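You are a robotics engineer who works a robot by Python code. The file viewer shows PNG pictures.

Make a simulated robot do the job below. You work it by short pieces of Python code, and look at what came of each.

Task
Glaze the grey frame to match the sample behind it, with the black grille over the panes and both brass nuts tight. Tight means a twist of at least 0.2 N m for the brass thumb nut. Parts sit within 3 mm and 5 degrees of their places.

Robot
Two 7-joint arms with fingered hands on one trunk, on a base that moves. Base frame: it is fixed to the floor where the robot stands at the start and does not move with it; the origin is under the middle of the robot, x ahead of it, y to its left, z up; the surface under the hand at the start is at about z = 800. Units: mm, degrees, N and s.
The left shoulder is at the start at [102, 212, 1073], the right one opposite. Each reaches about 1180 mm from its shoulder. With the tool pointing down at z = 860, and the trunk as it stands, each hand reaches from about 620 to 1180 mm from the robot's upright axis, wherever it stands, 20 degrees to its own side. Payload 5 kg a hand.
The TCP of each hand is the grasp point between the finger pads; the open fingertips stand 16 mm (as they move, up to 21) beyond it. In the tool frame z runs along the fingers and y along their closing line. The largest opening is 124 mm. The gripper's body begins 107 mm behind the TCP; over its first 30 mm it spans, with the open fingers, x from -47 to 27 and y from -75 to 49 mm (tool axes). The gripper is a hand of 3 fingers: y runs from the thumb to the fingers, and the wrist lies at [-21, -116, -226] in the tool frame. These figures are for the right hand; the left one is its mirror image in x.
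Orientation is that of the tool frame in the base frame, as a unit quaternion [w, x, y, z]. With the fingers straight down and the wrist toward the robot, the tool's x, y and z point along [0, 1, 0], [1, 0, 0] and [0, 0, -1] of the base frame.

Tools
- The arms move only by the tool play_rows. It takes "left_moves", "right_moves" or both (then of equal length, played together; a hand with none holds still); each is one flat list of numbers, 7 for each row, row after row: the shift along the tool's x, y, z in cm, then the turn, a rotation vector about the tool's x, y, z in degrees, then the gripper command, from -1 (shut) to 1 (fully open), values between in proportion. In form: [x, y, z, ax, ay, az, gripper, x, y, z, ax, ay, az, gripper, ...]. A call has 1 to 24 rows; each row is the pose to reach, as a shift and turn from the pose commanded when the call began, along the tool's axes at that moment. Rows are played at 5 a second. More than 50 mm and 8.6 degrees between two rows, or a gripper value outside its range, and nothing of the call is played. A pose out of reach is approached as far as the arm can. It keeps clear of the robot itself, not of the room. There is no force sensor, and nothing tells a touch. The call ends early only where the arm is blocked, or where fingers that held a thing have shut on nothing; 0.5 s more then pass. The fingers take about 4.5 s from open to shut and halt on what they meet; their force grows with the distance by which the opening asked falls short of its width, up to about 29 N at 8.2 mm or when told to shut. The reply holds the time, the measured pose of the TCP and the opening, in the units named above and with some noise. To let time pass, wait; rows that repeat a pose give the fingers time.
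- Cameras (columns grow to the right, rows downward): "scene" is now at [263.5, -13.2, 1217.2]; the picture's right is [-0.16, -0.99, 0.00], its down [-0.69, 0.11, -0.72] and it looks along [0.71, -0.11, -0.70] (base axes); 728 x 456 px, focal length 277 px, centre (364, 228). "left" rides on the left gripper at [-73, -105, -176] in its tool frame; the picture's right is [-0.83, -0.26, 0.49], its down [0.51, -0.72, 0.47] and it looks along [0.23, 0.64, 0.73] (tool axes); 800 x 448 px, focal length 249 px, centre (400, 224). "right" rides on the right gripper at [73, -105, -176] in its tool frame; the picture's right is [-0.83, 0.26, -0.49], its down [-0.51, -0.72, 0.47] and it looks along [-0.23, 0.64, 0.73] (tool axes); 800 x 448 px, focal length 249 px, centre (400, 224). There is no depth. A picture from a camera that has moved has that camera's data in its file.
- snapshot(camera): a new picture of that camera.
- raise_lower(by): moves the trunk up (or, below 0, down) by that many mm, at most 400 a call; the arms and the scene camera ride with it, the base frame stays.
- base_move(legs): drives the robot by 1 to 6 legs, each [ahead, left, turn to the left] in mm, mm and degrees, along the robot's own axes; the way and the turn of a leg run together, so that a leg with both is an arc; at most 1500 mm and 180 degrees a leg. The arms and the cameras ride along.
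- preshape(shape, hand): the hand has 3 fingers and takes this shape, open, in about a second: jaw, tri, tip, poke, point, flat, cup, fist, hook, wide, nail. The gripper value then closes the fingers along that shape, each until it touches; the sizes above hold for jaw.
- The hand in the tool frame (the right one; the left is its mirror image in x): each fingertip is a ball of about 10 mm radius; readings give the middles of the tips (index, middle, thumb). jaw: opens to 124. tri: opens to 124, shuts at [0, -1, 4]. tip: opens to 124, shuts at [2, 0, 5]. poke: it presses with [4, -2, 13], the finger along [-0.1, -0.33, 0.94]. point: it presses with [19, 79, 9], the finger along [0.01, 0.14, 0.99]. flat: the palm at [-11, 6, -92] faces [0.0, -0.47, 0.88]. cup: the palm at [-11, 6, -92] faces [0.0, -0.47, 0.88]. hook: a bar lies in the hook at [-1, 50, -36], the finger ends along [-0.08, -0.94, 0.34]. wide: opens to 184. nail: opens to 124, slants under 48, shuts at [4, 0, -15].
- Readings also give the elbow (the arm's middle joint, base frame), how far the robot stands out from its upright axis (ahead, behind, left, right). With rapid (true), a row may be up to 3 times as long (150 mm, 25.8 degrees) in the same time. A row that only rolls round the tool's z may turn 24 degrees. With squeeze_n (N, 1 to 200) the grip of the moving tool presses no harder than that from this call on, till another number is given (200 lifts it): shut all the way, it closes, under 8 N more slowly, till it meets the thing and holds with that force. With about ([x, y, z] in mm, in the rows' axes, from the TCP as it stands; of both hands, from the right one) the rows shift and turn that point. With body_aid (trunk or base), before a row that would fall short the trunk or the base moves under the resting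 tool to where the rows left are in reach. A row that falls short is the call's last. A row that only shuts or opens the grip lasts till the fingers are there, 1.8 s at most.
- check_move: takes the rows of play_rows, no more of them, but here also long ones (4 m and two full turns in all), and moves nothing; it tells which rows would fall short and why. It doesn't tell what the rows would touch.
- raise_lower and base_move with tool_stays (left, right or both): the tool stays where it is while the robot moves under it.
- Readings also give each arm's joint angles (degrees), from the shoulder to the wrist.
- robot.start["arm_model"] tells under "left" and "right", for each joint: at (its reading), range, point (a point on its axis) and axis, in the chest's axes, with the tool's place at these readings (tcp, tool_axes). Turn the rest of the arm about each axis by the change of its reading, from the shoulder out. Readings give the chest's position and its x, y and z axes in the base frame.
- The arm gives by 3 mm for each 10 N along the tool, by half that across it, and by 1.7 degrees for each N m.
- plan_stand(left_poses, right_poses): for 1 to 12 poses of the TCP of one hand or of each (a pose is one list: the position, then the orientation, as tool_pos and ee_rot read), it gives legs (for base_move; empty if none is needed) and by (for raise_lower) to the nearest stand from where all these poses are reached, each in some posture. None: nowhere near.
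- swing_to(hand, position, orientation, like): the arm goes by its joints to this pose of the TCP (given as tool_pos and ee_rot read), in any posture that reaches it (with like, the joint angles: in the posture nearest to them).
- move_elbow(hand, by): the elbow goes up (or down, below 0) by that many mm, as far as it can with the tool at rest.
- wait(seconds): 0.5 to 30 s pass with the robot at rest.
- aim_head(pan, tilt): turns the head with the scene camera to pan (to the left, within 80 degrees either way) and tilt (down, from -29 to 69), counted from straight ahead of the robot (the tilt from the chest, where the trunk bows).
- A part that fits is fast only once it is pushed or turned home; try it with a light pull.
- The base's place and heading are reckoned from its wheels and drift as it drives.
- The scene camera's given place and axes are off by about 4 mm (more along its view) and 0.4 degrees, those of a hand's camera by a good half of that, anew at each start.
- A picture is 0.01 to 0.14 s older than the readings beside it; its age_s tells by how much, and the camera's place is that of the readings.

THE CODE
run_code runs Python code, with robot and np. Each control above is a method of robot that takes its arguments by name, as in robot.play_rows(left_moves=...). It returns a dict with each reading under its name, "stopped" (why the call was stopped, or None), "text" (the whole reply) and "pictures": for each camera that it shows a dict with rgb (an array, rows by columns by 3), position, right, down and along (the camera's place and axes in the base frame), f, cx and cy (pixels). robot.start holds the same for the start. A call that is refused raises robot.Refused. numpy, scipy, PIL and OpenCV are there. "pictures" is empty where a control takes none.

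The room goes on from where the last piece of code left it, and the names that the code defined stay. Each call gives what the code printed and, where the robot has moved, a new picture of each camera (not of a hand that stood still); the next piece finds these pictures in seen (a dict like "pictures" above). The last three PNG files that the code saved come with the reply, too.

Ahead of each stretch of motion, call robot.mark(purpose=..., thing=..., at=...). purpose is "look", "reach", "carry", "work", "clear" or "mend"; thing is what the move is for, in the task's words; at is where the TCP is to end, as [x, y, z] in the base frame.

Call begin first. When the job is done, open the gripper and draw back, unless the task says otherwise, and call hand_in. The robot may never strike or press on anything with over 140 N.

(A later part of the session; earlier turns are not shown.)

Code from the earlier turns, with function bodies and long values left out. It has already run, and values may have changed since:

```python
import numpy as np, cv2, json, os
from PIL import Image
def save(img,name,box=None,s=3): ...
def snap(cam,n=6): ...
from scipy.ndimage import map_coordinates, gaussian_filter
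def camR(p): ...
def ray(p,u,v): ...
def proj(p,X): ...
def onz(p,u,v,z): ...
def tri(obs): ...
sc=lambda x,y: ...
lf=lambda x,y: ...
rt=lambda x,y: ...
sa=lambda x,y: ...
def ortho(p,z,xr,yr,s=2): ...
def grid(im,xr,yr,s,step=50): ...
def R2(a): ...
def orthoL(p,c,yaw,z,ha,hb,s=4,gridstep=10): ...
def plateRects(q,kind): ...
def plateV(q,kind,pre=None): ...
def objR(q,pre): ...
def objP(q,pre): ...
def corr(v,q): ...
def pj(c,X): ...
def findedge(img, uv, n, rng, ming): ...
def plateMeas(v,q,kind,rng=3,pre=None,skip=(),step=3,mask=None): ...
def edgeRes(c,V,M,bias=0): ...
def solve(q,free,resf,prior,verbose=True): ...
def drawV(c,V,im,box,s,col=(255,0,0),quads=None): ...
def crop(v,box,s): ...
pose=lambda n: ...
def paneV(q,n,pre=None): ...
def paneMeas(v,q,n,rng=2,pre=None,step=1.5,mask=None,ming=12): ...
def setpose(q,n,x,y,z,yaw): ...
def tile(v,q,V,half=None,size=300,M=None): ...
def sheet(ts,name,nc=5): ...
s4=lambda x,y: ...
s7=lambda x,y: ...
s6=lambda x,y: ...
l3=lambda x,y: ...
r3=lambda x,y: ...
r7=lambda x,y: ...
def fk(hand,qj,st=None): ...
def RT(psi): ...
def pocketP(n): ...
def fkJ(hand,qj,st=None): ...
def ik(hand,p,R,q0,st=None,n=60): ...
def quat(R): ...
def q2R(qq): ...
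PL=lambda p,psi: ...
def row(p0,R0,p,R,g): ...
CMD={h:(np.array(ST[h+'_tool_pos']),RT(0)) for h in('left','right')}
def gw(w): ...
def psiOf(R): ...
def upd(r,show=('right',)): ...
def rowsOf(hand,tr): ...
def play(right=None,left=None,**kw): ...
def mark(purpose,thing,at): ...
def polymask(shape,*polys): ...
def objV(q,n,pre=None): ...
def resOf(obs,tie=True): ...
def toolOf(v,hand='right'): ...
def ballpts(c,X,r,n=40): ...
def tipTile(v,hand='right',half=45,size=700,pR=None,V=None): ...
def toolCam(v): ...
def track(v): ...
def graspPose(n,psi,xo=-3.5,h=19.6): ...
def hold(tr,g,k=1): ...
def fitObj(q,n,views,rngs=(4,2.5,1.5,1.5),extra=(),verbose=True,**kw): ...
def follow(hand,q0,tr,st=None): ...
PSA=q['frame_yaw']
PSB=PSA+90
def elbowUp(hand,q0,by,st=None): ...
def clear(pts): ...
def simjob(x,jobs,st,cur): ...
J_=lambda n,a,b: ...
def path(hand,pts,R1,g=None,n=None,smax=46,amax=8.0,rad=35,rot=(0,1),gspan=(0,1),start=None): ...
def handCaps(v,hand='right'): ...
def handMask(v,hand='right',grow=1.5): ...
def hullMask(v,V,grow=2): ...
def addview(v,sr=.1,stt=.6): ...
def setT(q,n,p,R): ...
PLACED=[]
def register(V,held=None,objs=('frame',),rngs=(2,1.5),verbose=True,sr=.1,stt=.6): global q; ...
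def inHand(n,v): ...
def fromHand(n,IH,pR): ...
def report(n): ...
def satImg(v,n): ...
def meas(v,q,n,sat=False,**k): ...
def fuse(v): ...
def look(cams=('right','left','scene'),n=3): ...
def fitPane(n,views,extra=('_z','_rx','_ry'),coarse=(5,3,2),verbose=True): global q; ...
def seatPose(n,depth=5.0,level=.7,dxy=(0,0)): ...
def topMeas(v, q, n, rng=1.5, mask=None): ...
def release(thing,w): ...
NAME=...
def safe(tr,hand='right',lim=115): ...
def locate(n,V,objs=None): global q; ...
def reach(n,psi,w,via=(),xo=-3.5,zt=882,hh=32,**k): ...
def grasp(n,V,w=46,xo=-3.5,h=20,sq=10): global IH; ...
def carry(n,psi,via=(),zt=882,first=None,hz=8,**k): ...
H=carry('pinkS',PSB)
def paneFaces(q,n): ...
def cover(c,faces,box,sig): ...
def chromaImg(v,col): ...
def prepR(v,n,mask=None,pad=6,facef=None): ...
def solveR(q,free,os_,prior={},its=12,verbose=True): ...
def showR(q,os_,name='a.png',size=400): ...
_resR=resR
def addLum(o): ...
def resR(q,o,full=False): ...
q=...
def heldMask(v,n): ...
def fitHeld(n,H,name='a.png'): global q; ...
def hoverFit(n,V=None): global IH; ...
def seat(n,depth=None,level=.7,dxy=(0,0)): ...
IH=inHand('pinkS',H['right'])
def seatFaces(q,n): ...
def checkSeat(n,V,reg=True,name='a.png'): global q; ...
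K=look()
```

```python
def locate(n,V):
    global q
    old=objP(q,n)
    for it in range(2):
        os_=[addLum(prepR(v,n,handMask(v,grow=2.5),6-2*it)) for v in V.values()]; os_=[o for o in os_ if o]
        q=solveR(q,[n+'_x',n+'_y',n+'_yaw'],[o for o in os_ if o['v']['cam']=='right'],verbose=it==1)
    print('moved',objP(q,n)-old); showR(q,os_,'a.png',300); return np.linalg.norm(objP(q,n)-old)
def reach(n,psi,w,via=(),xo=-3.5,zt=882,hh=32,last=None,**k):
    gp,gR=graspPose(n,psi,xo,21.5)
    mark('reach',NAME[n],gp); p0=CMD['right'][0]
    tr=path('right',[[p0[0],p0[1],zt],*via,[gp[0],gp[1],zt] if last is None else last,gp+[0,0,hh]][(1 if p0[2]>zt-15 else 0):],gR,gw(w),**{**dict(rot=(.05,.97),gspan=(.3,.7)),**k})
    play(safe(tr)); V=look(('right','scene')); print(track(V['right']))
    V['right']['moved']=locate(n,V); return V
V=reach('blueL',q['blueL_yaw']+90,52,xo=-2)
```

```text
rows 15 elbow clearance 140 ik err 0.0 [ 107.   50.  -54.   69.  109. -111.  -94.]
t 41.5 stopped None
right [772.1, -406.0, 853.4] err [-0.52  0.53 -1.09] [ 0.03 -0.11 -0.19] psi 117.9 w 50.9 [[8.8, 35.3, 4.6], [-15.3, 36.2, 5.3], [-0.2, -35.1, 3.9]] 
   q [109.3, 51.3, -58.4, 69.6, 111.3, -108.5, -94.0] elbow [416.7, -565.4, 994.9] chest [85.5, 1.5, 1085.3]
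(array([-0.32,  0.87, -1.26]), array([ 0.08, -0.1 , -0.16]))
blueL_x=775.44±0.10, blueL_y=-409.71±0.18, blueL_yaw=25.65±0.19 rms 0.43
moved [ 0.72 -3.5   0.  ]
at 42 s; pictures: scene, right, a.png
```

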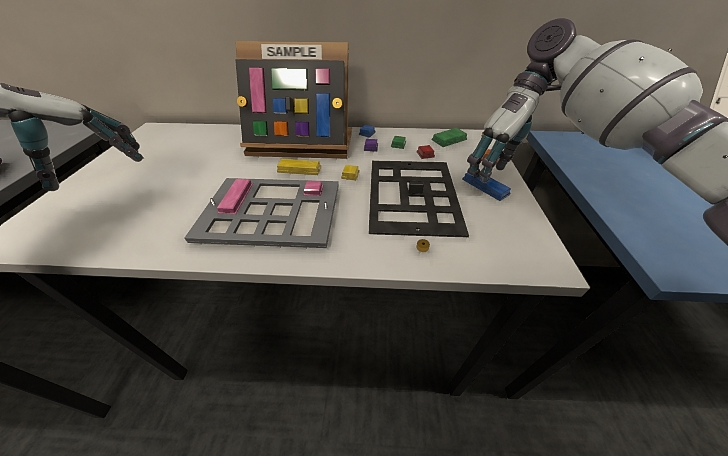

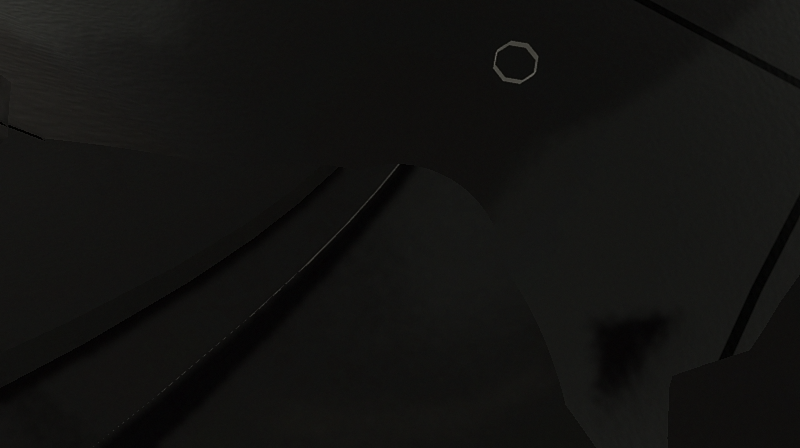

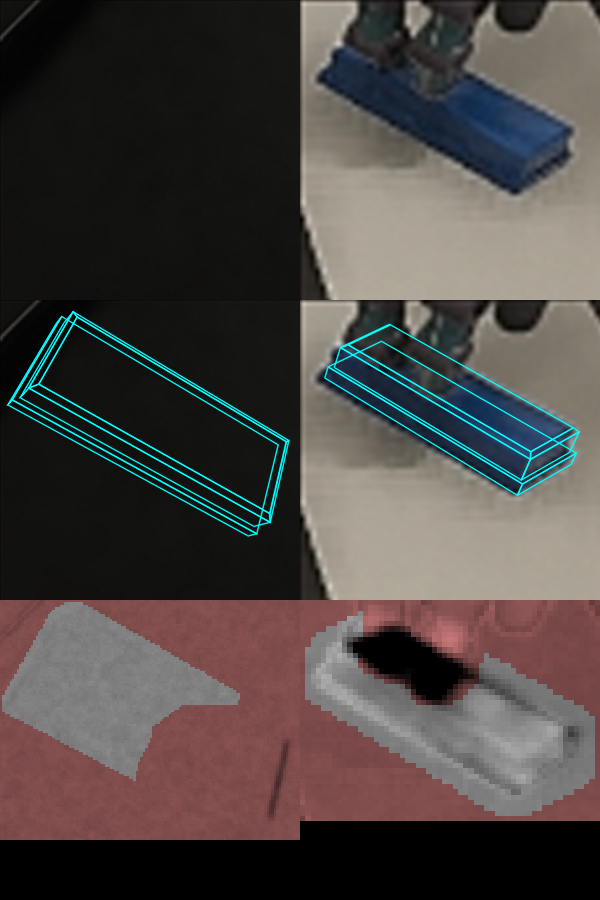

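```python
setT(q,'blueL',[774.72,-406.21,q['tz']],R2(28.06))
qq=solveR(q,['blueL_x','blueL_y','blueL_yaw'],[prepR(V['scene'],'blueL',handMask(V['scene'],grow=3),4)])
assert np.linalg.norm(objP(qq,'blueL')-objP(q,'blueL'))<3
G=grasp('blueL',V,xo=-2,h=21.3)
```

```text
blueL_x=773.73±0.35, blueL_y=-406.88±0.26, blueL_yaw=27.79±0.39 rms 0.42
t 42.7 stopped None
right [772.8, -405.5, 823.8] err [0.09 1.46 0.25] [ 0.03 -0.11 -0.18] psi 117.9 w 46.8 [[7.5, 32.0, 5.3], [-14.5, 33.2, 4.6], [0.4, -33.3, 3.1]] 
   q [107.0, 51.2, -58.3, 69.5, 110.1, -106.9, -95.5] elbow [413.9, -564.4, 981.0] chest [85.6, 1.7, 1085.3]
t 44.4 stopped None
right [772.5, -406.7, 822.6] err [-0.21  0.26 -0.95] [ 0.03 -0.11 -0.29] psi 117.8 w 29.3 [[8.8, 23.1, 4.8], [-14.5, 23.8, 5.4], [0.8, -27.7, 3.9]] 
   q [107.0, 51.3, -58.2, 69.5, 110.1, -106.8, -95.5] elbow [415.0, -566.3, 980.5] chest [85.7, 1.6, 1085.3]
in hand [-1.84 -0.63 21.97]
at 44 s; pictures: scene, right, a.png
```

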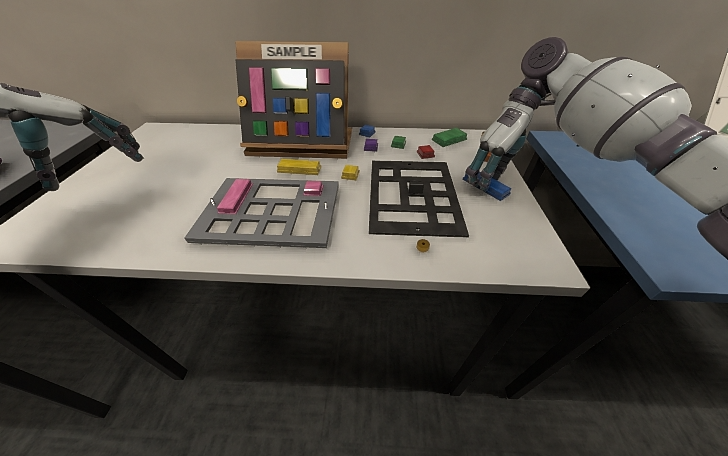

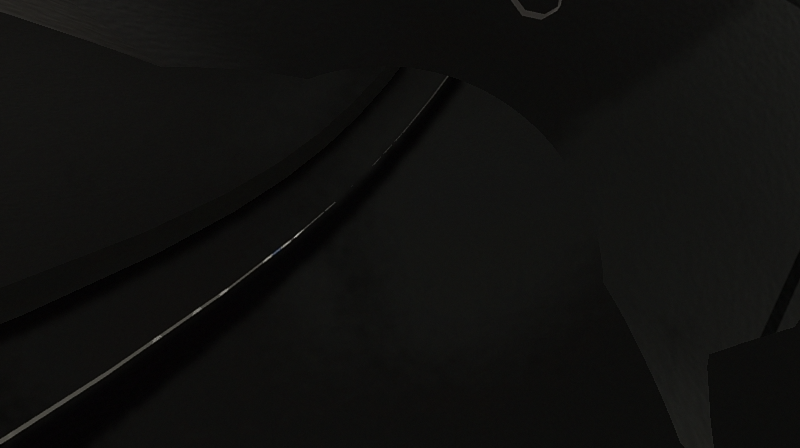

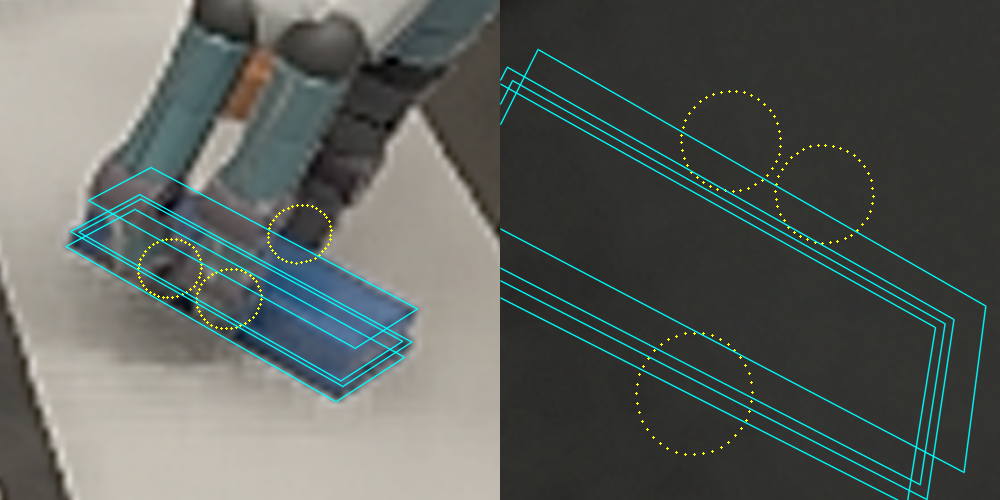

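```python
IH=(np.array([-1.9,-1.0,21.5]),IH[1])
H=carry('blueL',PSB)
```

```text
rows 16 elbow clearance 156 ik err 0.0 [109.  34. -66. 104.  86. -70. -13.]
t 48.0 stopped None
right [712.5, 40.4, 847.4] err [-0.15  0.48  0.47] [0.02 0.23 0.11] psi 78.3 w 29.8 [[8.2, 23.0, 4.9], [-16.0, 24.0, 5.8], [0.8, -27.7, 3.9]] 
   q [108.9, 34.0, -66.7, 104.2, 86.7, -69.8, -13.1] elbow [500.3, -451.0, 959.1] chest [85.9, 1.7, 1085.1]
reg V16right [300] [ 0.03 -0.07  0.01 -0.29  0.76  0.13] mad 0.09
reg V16left [448] [-0.03 -0.03  0.02  0.33 -0.56 -0.12] mad 0.09
reg V16scene [220] [-0.01 -0.   -0.    0.07 -0.06 -0.06] mad 0.12
blueL_x=712.77±0.05, blueL_y=37.70±0.10, blueL_z=824.22±0.08, blueL_yaw=-12.48±0.09, blueL_rx=-0.62±0.26, blueL_ry=1.54±0.11 rms 0.84
blueL_x=712.61±0.04, blueL_y=37.69±0.09, blueL_z=824.47±0.07, blueL_yaw=-12.41±0.07, blueL_rx=-0.34±0.20, blueL_ry=1.10±0.09 rms 1.07
blueL off pocket (a,b,z) [-1.48 -1.2   7.04] yaw -0.60 normal lean (a,b) deg [1.11 0.33]
in hand [-0.75 -2.46 22.87] track (array([-0.17,  0.3 ,  0.42]), array([0.05, 0.25, 0.13]))
at 48 s; pictures: scene, right, a.png
```

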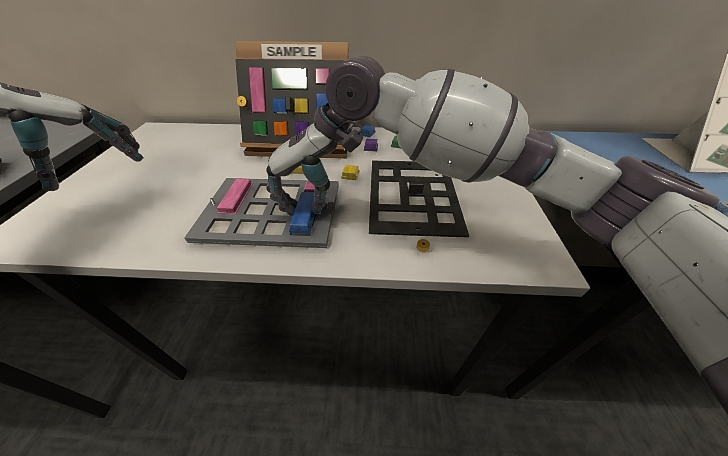

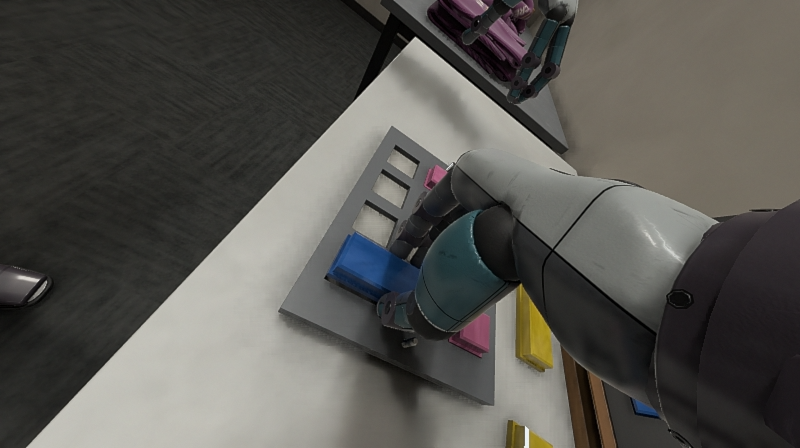

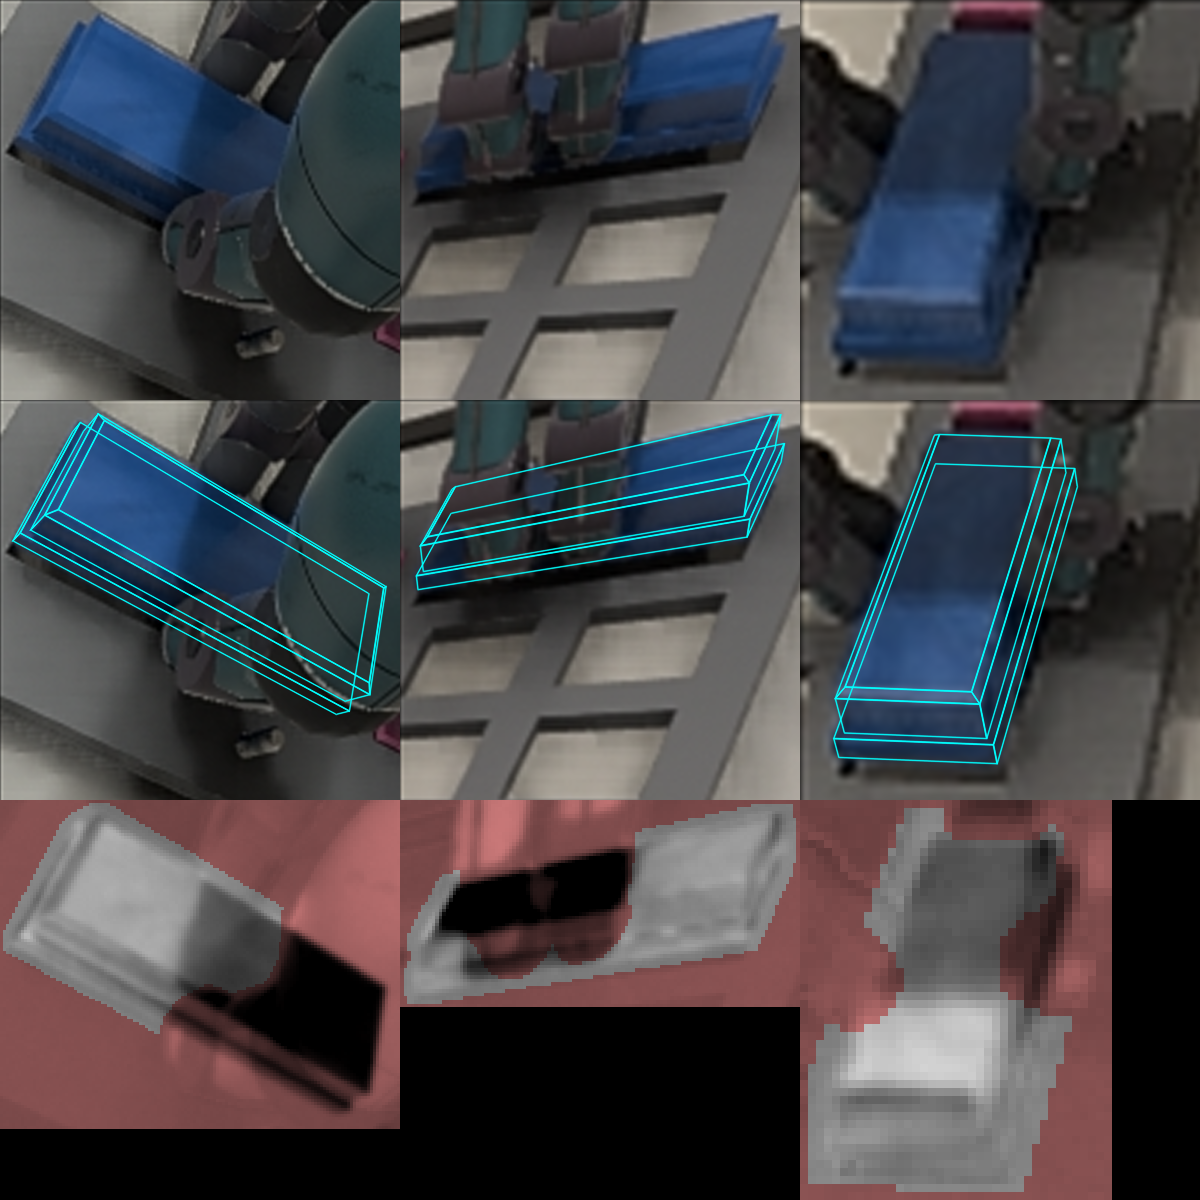

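```python
def evenOut(o):
    if o is None: return o
    Cv=cover(corr(o['v'],q),o['facef'](q,o['n']),o['box'],.9); w=(o['ok']&(Cv.sum(0)>.97)).astype(float)
    if w.sum()<15: return o
    sm=lambda a:gaussian_filter(a*w,3,truncate=8)+1e-3*gaussian_filter(a*w,12,truncate=8)+1e-12
    model=_resR(q,o,True); g=np.clip(sm(o['a'])/sm(model),.3,3)
    o['a']=o['a']/g; o['y']=o['a'][o['ok']]; o['sc']=max(np.percentile(o['y'],90),20)
    if 'okL' in o:
        Am=cover(corr(o['v'],q),o['facef'](q,o['n']),o['box'],.55)[:,o['okL']].T.astype(float); Am/=Am.sum(1,keepdims=True)+1e-3; m=np.median(o['yL'])
        ww=np.linalg.solve(Am.T@Am+.3*np.eye(Am.shape[1]),Am.T@o['yL']+.3*m)
        L=np.zeros_like(w);Mo=np.zeros_like(w);L[o['okL']]=o['yL'];Mo[o['okL']]=Am@ww
        o['yL']=o['yL']/np.clip(sm(L)/sm(Mo),.3,3)[o['okL']]
    return o
def fitHeld(n,H,name='a.png'):
    global q
    pr={n+'_rx':(q[n+'_rx'],4),n+'_ry':(q[n+'_ry'],4),n+'_z':(q[n+'_z'],1.5),n+'_yaw':(q[n+'_yaw'],4)}
    for it in range(3):
        os_=[prepR(v,n,heldMask(v,n),6 if it==0 else 4) for v in H.values()]; os_=[o for o in os_ if o]
        os_=[evenOut(addLum(o) if it else o) for o in os_]
        q=solveR(q,pose(n)+[n+'_rx',n+'_ry'],os_,pr,verbose=it!=1)
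    showR(q,os_,name); return os_
H=hoverFit('blueL',H)
```

```text
reg V16right [300] [ 0.03 -0.07  0.01 -0.3   0.76  0.14] mad 0.09
reg V16left [449] [-0.03 -0.03  0.02  0.33 -0.55 -0.11] mad 0.09
reg V16scene [220] [-0.01 -0.   -0.    0.07 -0.06 -0.06] mad 0.12
blueL_x=712.79±0.05, blueL_y=38.40±0.09, blueL_z=824.53±0.07, blueL_yaw=-11.56±0.08, blueL_rx=-0.01±0.22, blueL_ry=1.18±0.09 rms 0.45
blueL_x=712.57±0.04, blueL_y=38.42±0.08, blueL_z=824.44±0.07, blueL_yaw=-11.52±0.07, blueL_rx=0.25±0.18, blueL_ry=1.24±0.08 rms 0.49
blueL off pocket (a,b,z) [-1.67 -0.49  7.01] yaw 0.30 normal lean (a,b) deg [ 1.24 -0.24]
in hand [-0.56 -1.76 22.9 ] track (array([-0.17,  0.3 ,  0.42]), array([0.05, 0.25, 0.13]))
at 48 s; pictures: a.png
```

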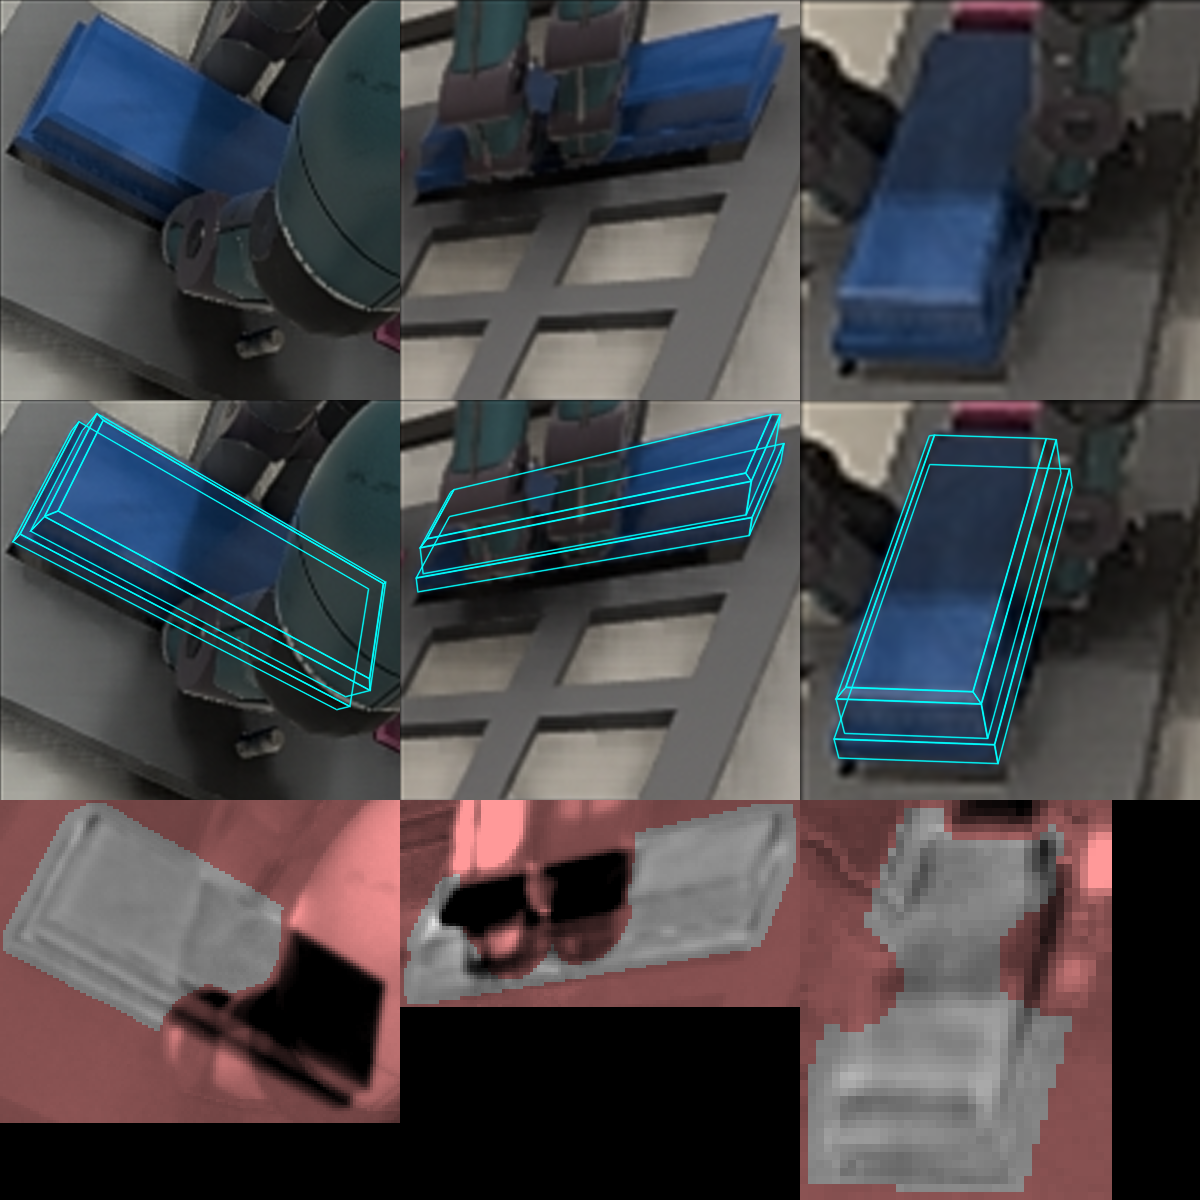

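```python
def seat(n,depth=None,level=.7,dxy=(0.2,0)):
    depth=depth or min(IH[0][2]-17,6)
    sp,sR=seatPose(n,depth,level,dxy); z0=CMD['right'][0][2]; print('depth',depth)
    play(path('right',[[sp[0],sp[1],z0-3],sp],sR,n=4,rot=(0,.45)))
    K=look(); fromHand(n,IH,toolCam(K['right'])); register(K,n,verbose=False); d,dy=report(n)
    hs=[int(np.ptp(pj(corr(v,q),objV(q,n)),axis=0).max()/2+12) for v in K.values()]
    sheet([tile(v,q,objV(q,n)[[4,14]],size=460,half=h) for v,h in zip(K.values(),hs)],'a.png',3)
    return K
K=seat('blueL')
```

```text
depth 5.904464554473382
t 49.3 stopped None
right [713.1, 40.4, 835.8] err [-1.17  0.24  1.8 ] [ 0.25 -0.1  -0.06] psi 77.8 w 29.7 [[8.2, 23.0, 4.9], [-16.0, 24.0, 5.8], [0.8, -27.7, 3.9]] 
   q [108.0, 34.1, -67.2, 104.7, 84.6, -68.7, -12.8] elbow [499.0, -455.0, 954.3] chest [85.6, 1.6, 1085.1]
blueL off pocket (a,b,z) [-0.27 -0.02 -4.53] yaw -0.20 normal lean (a,b) deg [ 0.1  -0.36]
at 49 s; pictures: scene, right, a.png
```

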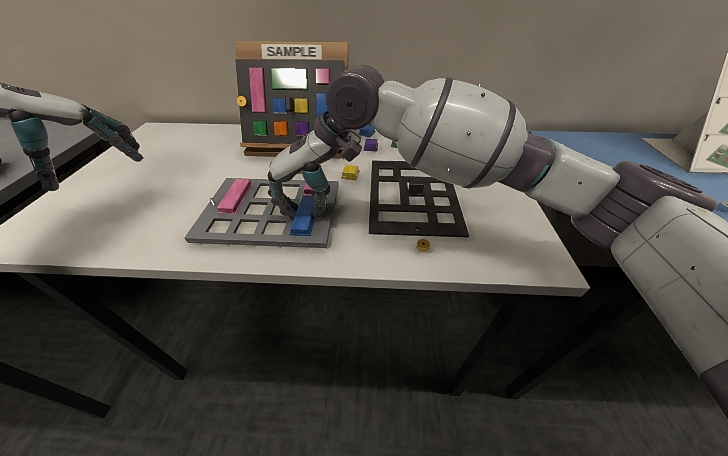

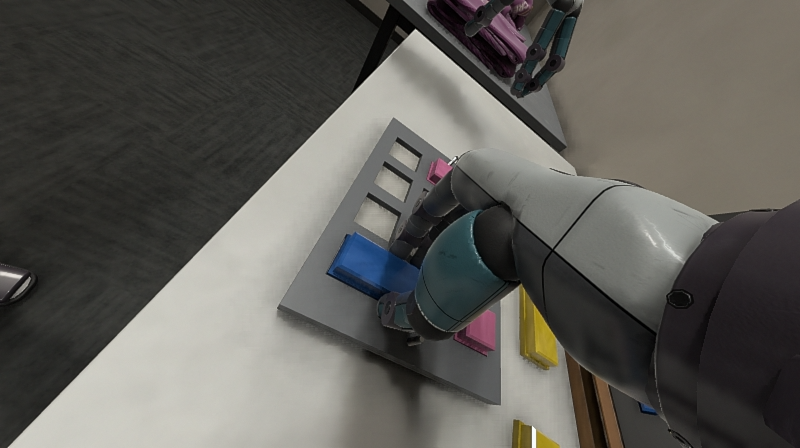

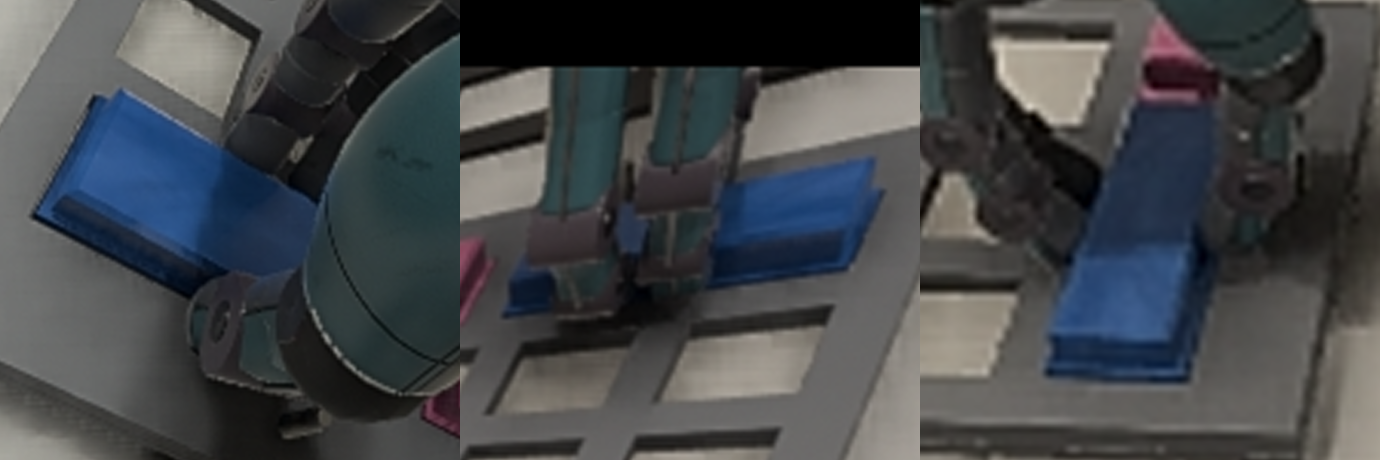

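```python
def checkSeat(n,V,reg=True,name='a.png'):
    global q
    yaw=q['frame_yaw']+90*np.round((q[n+'_yaw']-q['frame_yaw'])/90)
    setT(q,n,pocketP(n)-[0,0,6],R2(yaw))
    if n not in PLACED: PLACED.append(n)
    if reg: register(V,verbose=False)
    for it in range(2):
        os_=[prepR(v,n,heldMask(v,n),5-it,seatFaces) for v in V.values()]; os_=[evenOut(addLum(o)) for o in os_ if o]
        q=solveR(q,pose(n)+[n+'_rx',n+'_ry'],os_,{n+'_rx':(0,3),n+'_ry':(0,3)},verbose=False)
    if name: showR(q,os_,name,260)
    return report(n)
r=release(NAME['blueL'],44)
K=look(); checkSeat('blueL',K)
p0,R0=CMD['right']
print(robot.check_move(right_moves=row(p0,R0,p0+[0,0,50],R0,0)+row(p0,R0,[950,-200,880],RT(52),0)+row(p0,R0,objP(q,'blueS')+[0,0,60],RT(52),0)+row(p0,R0,objP(q,'blueS')+[0,0,21],RT(52),0))['text'])
```

```text
t 50.9 stopped None
right [713.0, 40.4, 835.6] err [-1.27  0.24  1.6 ] [ 0.25 -0.1  -0.06] psi 77.8 w 47.7 [[8.4, 35.2, 5.0], [-15.8, 30.9, 4.7], [0.2, -35.3, 3.8]] 
   q [108.0, 34.1, -67.2, 104.7, 84.5, -68.7, -12.7] elbow [499.0, -455.0, 954.3] chest [85.5, 1.6, 1085.1]
blueL off pocket (a,b,z) [-0.23 -0.37 -6.38] yaw 0.51 normal lean (a,b) deg [0.36 0.17]
right hand would fall short: row 3, 4 (row 3: the arm is stretched; short by 33.0 mm and 0.0 degrees; the last pose is in reach with the trunk moved by -150.0 mm; with body_aid the robot looks for a place from which the rows are in reach)
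right fingertips at the last pose, as now bent (base frame): [[1123.0, -127.0, 817.0], [1140.0, -145.0, 817.0], [1087.0, -188.0, 818.0]]
at 51 s; pictures: scene, right, a.png
```

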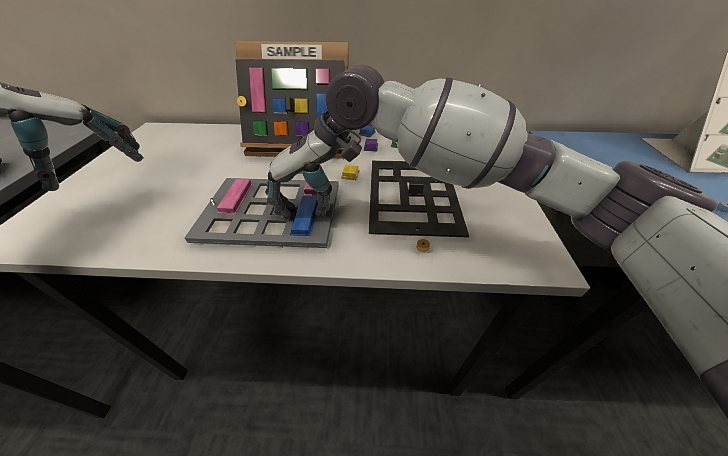

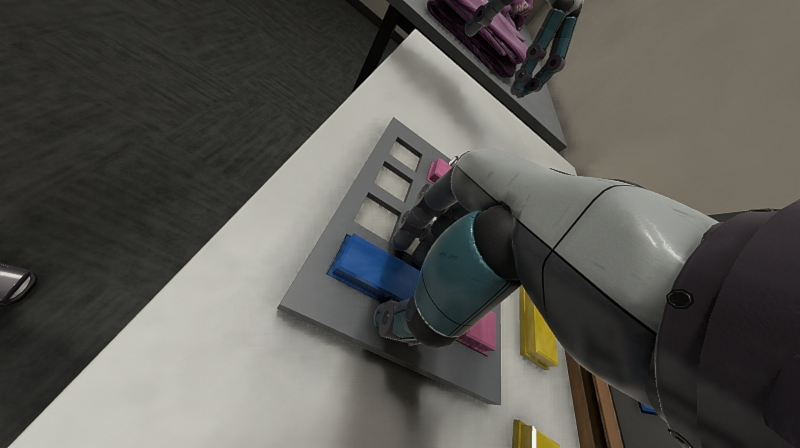

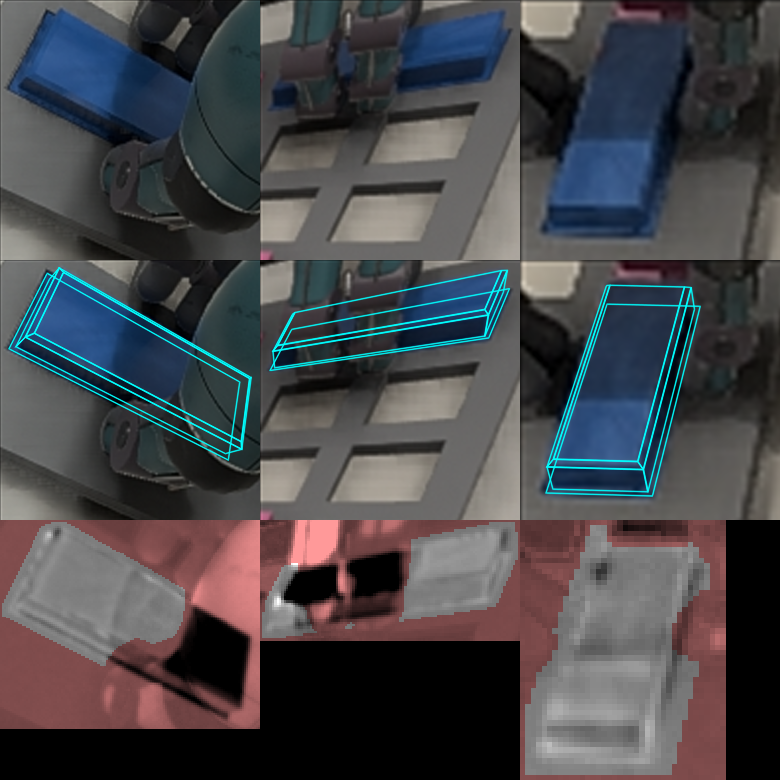

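```python
def locate(n,V):
    global q
    old=objP(q,n); cams=['right'] if V['right']['rgbf'].mean()>35 else ['scene']
    for it in range(2):
        os_=[evenOut(addLum(prepR(v,n,handMask(v,grow=2.5),6-2*it))) for v in V.values()]; os_=[o for o in os_ if o]
        q=solveR(q,[n+'_x',n+'_y',n+'_yaw'],[o for o in os_ if o['v']['cam'] in cams],verbose=it==1)
    print('moved',objP(q,n)-old); showR(q,os_,'b.png',260); return np.linalg.norm(objP(q,n)-old)
V=reach('yellowS',q['yellowS_yaw']+90,52,zt=875)
if V['right']['moved']<2.5: G=grasp('yellowS',V,h=21.8)
```

```text
rows 9 elbow clearance 154 ik err 0.0 [111.  33. -63.  79.  92. -72. -30.]
t 53.2 stopped None
right [875.3, -74.4, 854.3] err [-0.47  1.1  -0.19] [-0.02 -0.11 -0.07] psi 70.4 w 50.9 [[7.6, 36.9, 4.3], [-15.9, 36.1, 6.2], [-0.1, -35.9, 3.2]] 
   q [111.3, 33.1, -63.3, 79.2, 91.5, -72.4, -30.2] elbow [510.1, -444.5, 978.3] chest [85.7, 1.6, 1085.1]
(array([-0.28,  0.87, -0.35]), array([-0.04, -0.1 , -0.03]))
yellowS_x=879.47±0.09, yellowS_y=-76.90±0.09, yellowS_yaw=-20.31±0.19 rms 0.33
moved [0.64 0.43 0.  ]
t 54.5 stopped None
right [877.1, -76.0, 821.1] err [ 0.21 -0.57 -2.03] [-0.23  0.04 -0.2 ] psi 69.5 w 46.0 [[8.1, 33.4, 4.8], [-15.9, 32.8, 5.9], [0.5, -33.8, 4.1]] 
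   q [109.5, 33.4, -64.5, 79.3, 90.4, -69.8, -30.1] elbow [504.6, -448.2, 962.2] chest [85.6, 1.6, 1085.6]
t 56.1 stopped None
right [877.1, -75.6, 821.5] err [ 0.21 -0.17 -1.63] [-0.23  0.04 -0.2 ] psi 69.5 w 29.1 [[8.3, 24.1, 4.7], [-15.7, 23.8, 4.2], [0.1, -27.2, 3.9]] 
   q [109.6, 33.4, -64.5, 79.3, 90.4, -69.8, -30.0] elbow [504.6, -448.2, 962.2] chest [85.6, 1.6, 1085.6]
in hand [-2.64 -0.43 20.51]
at 56 s; pictures: scene, right, b.png, a.png
```

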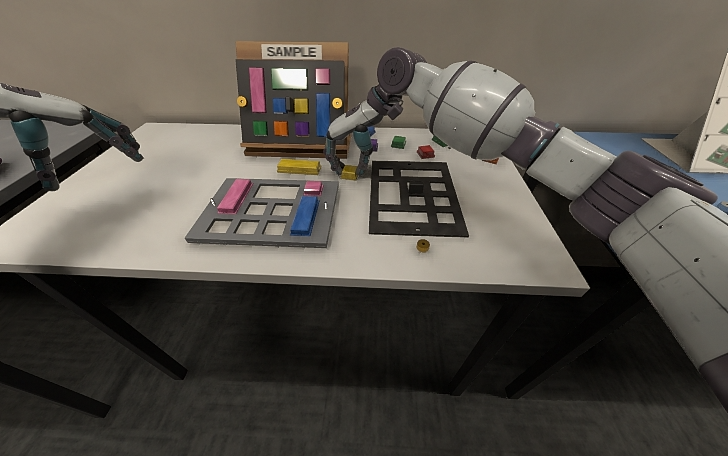

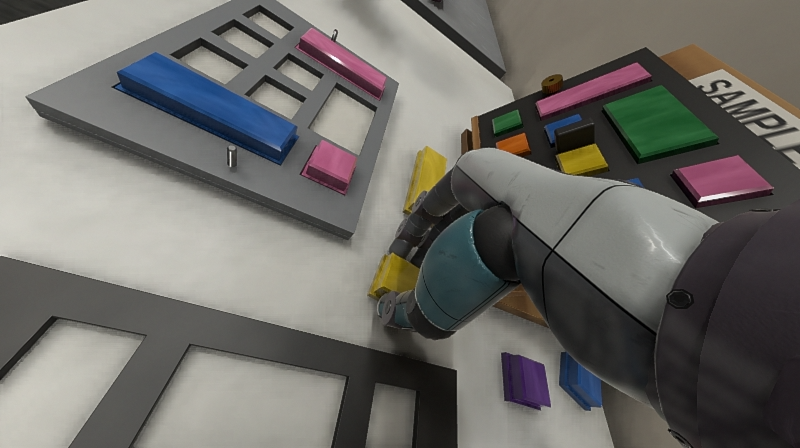

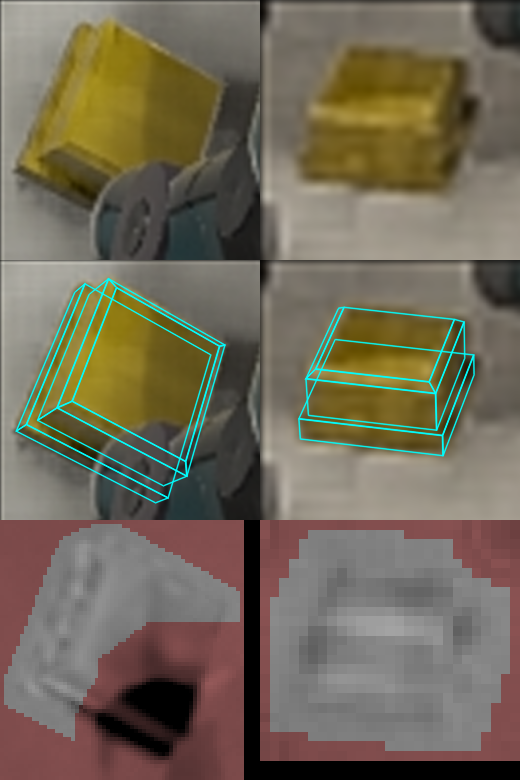

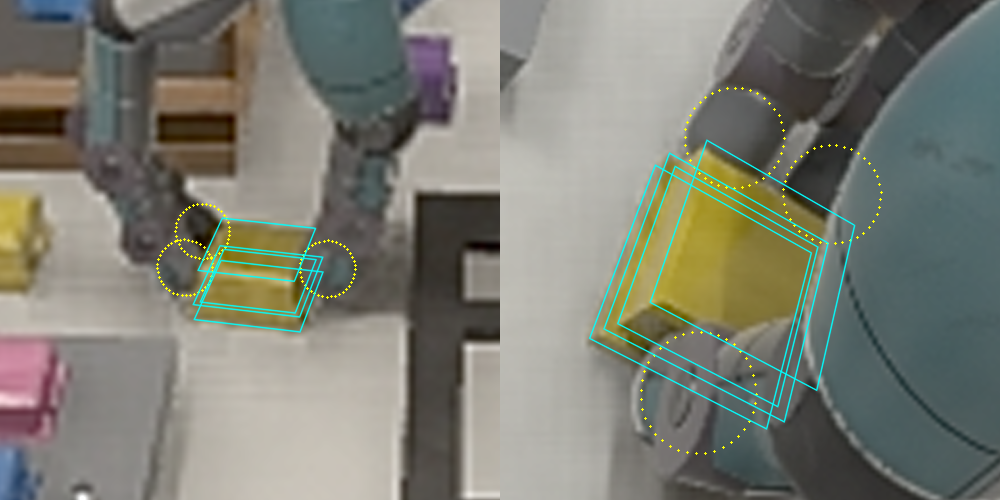

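```python
GY=G
IH=(np.array([-2.8,-1.2,21.]),IH[1])
H=carry('yellowS',PSA,zt=876,rot=(.05,.95))
```

```text
rows 15 elbow clearance 165 ik err 0.0 [ 114.   19.  -75.  106.   43. -104.   87.]
t 59.5 stopped None
right [750.6, 94.2, 845.5] err [ 1.14  0.88 -0.93] [-0.09 -0.07  0.05] psi -11.8 w 29.7 [[8.3, 24.1, 4.7], [-15.7, 23.8, 4.2], [0.8, -27.0, 2.4]] 
   q [113.7, 18.4, -75.5, 105.8, 42.4, -104.4, 87.1] elbow [557.7, -328.4, 976.2] chest [85.7, 1.7, 1085.6]
reg V21right [509] [ 0.04  0.09 -0.04 -0.22  0.77 -0.54] mad 0.10
reg V21left [415] [-0.05 -0.04  0.    0.42 -0.6  -0.08] mad 0.09
reg V21scene [190] [-0.   -0.   -0.01 -0.02 -0.08  0.05] mad 0.13
yellowS_x=748.62±0.13, yellowS_y=91.13±0.15, yellowS_z=824.25±0.13, yellowS_yaw=-101.65±0.23, yellowS_rx=0.36±0.38, yellowS_ry=0.74±0.29 rms 0.30
yellowS_x=748.27±0.12, yellowS_y=91.46±0.12, yellowS_z=824.48±0.11, yellowS_yaw=-101.82±0.18, yellowS_rx=-0.01±0.30, yellowS_ry=1.11±0.24 rms 0.37
yellowS off pocket (a,b,z) [0.42 0.74 7.05] yaw -0.00 normal lean (a,b) deg [ 0.01 -1.11]
in hand [-3.1  -1.75 20.74] track (array([ 1.13,  0.83, -1.21]), array([-0.02, -0.09,  0.06]))
at 59 s; pictures: scene, right, a.png
```

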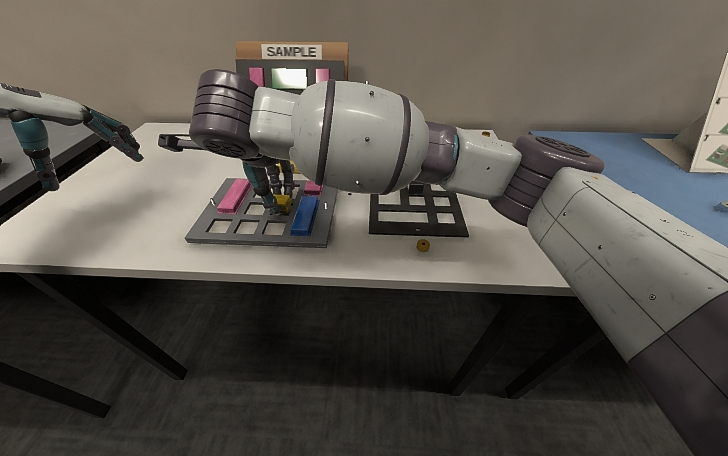

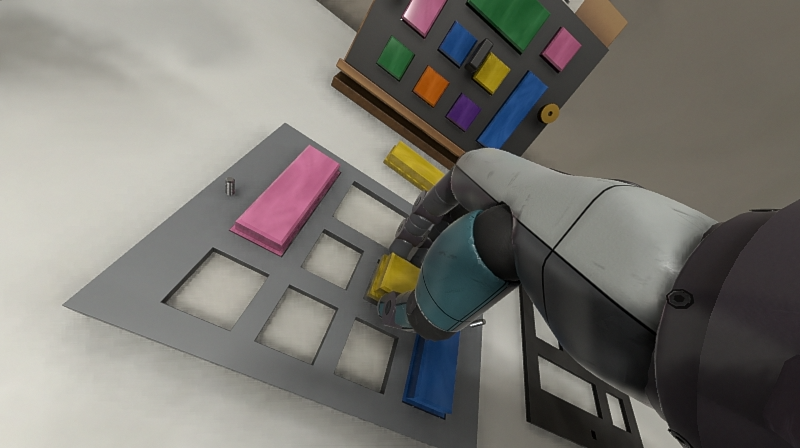

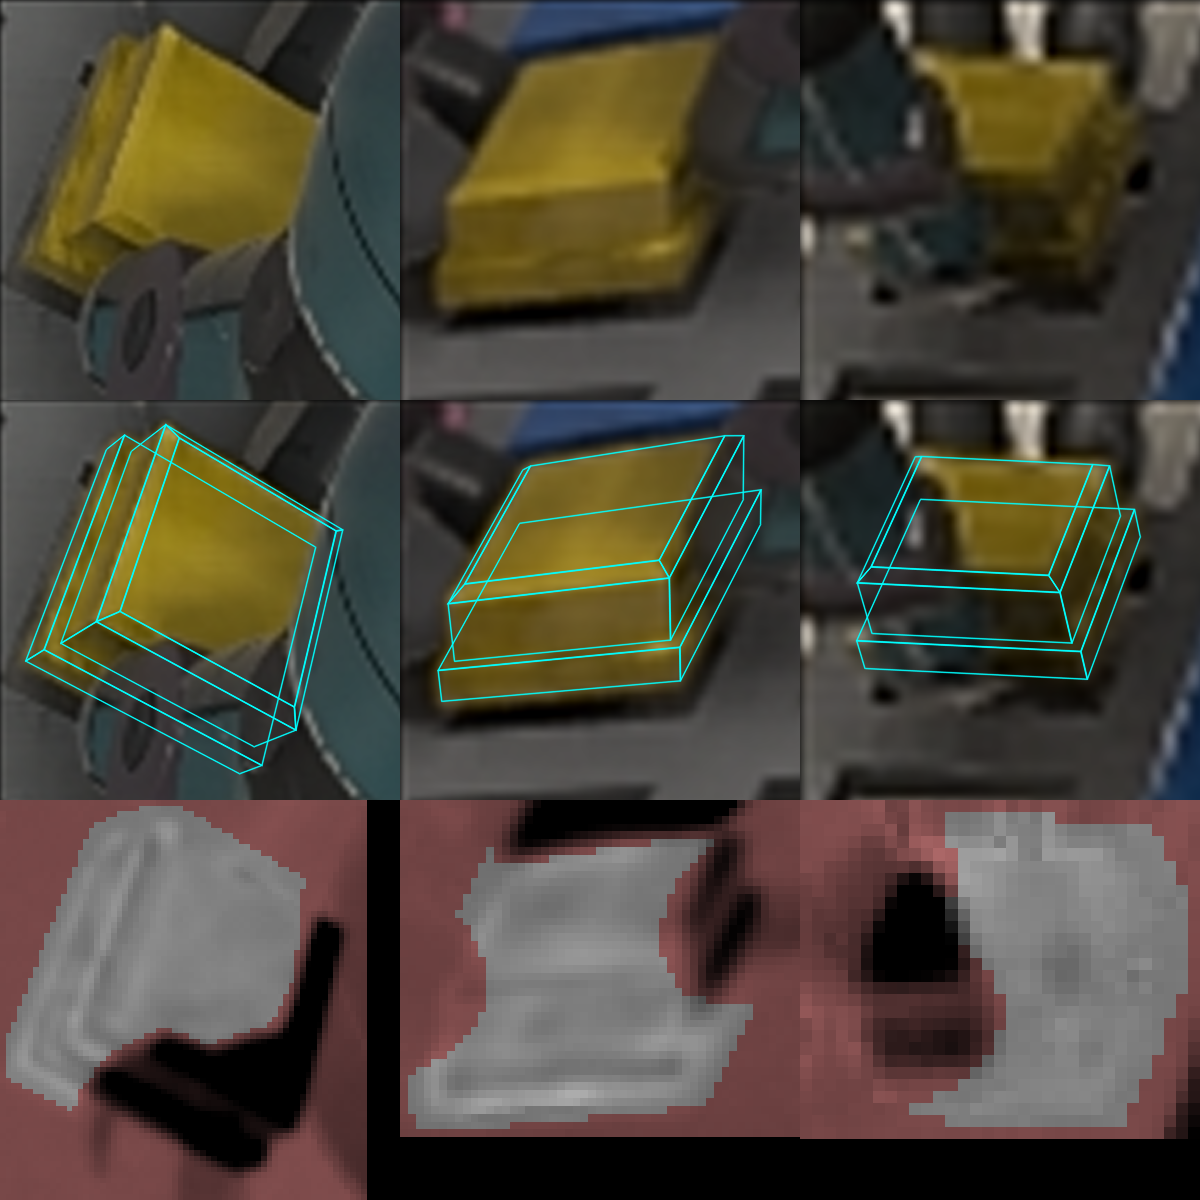

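```python
K=seat('yellowS',dxy=(.3,.3))
def sideView(v,c0,dirv,w=70,h0=-10,h1=60,s=10):
    c=corr(v,q); a=(np.arange(2*w*s)+.5)/s-w; z=h1-(np.arange((h1-h0)*s)+.5)/s; Z,Aa=np.meshgrid(z,a,indexing='ij')
    X=np.array(c0)+Aa[...,None]*np.array(dirv)+Z[...,None]*np.array([0,0,1.]); uv=pj(c,X)-.5
    im=cv2.remap((255*(v['rgbf']/255)**.7).astype(np.uint8),uv[...,0].astype(np.float32),uv[...,1].astype(np.float32),cv2.INTER_CUBIC)
    for x in range(-w,w+1,10):
        cv2.putText(im,str(x),((x+w)*s-10,12),0,.4,(255,0,0),1)
        for zz in range(h0,h1+1,10): cv2.drawMarker(im,((x+w)*s,(h1-zz)*s),(255,0,0),cv2.MARKER_CROSS,7); cv2.putText(im,str(zz),(2,(h1-zz)*s),0,.4,(255,0,0),1)
    return im
Image.fromarray(sideView(K['left'],pocketP('yellowS')+objR(q,'frame')@[0,11.5,0],objR(q,'frame')[:,0])).save('b.png')
```

```text
depth 3.742270591969376
t 60.6 stopped None
right [749.4, 94.4, 835.8] err [0.08 1.19 0.19] [ 0.1  -0.24  0.21] psi -11.6 w 30.5 [[8.3, 24.1, 4.7], [-14.6, 23.4, 5.1], [0.8, -27.0, 2.4]] 
   q [113.8, 18.4, -76.7, 105.7, 42.2, -103.9, 87.5] elbow [555.7, -329.6, 975.3] chest [85.9, 1.7, 1084.8]
yellowS off pocket (a,b,z) [-0.79  0.62 -2.55] yaw 0.11 normal lean (a,b) deg [-0.08 -0.54]
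at 61 s; pictures: scene, right, a.png, b.png
```

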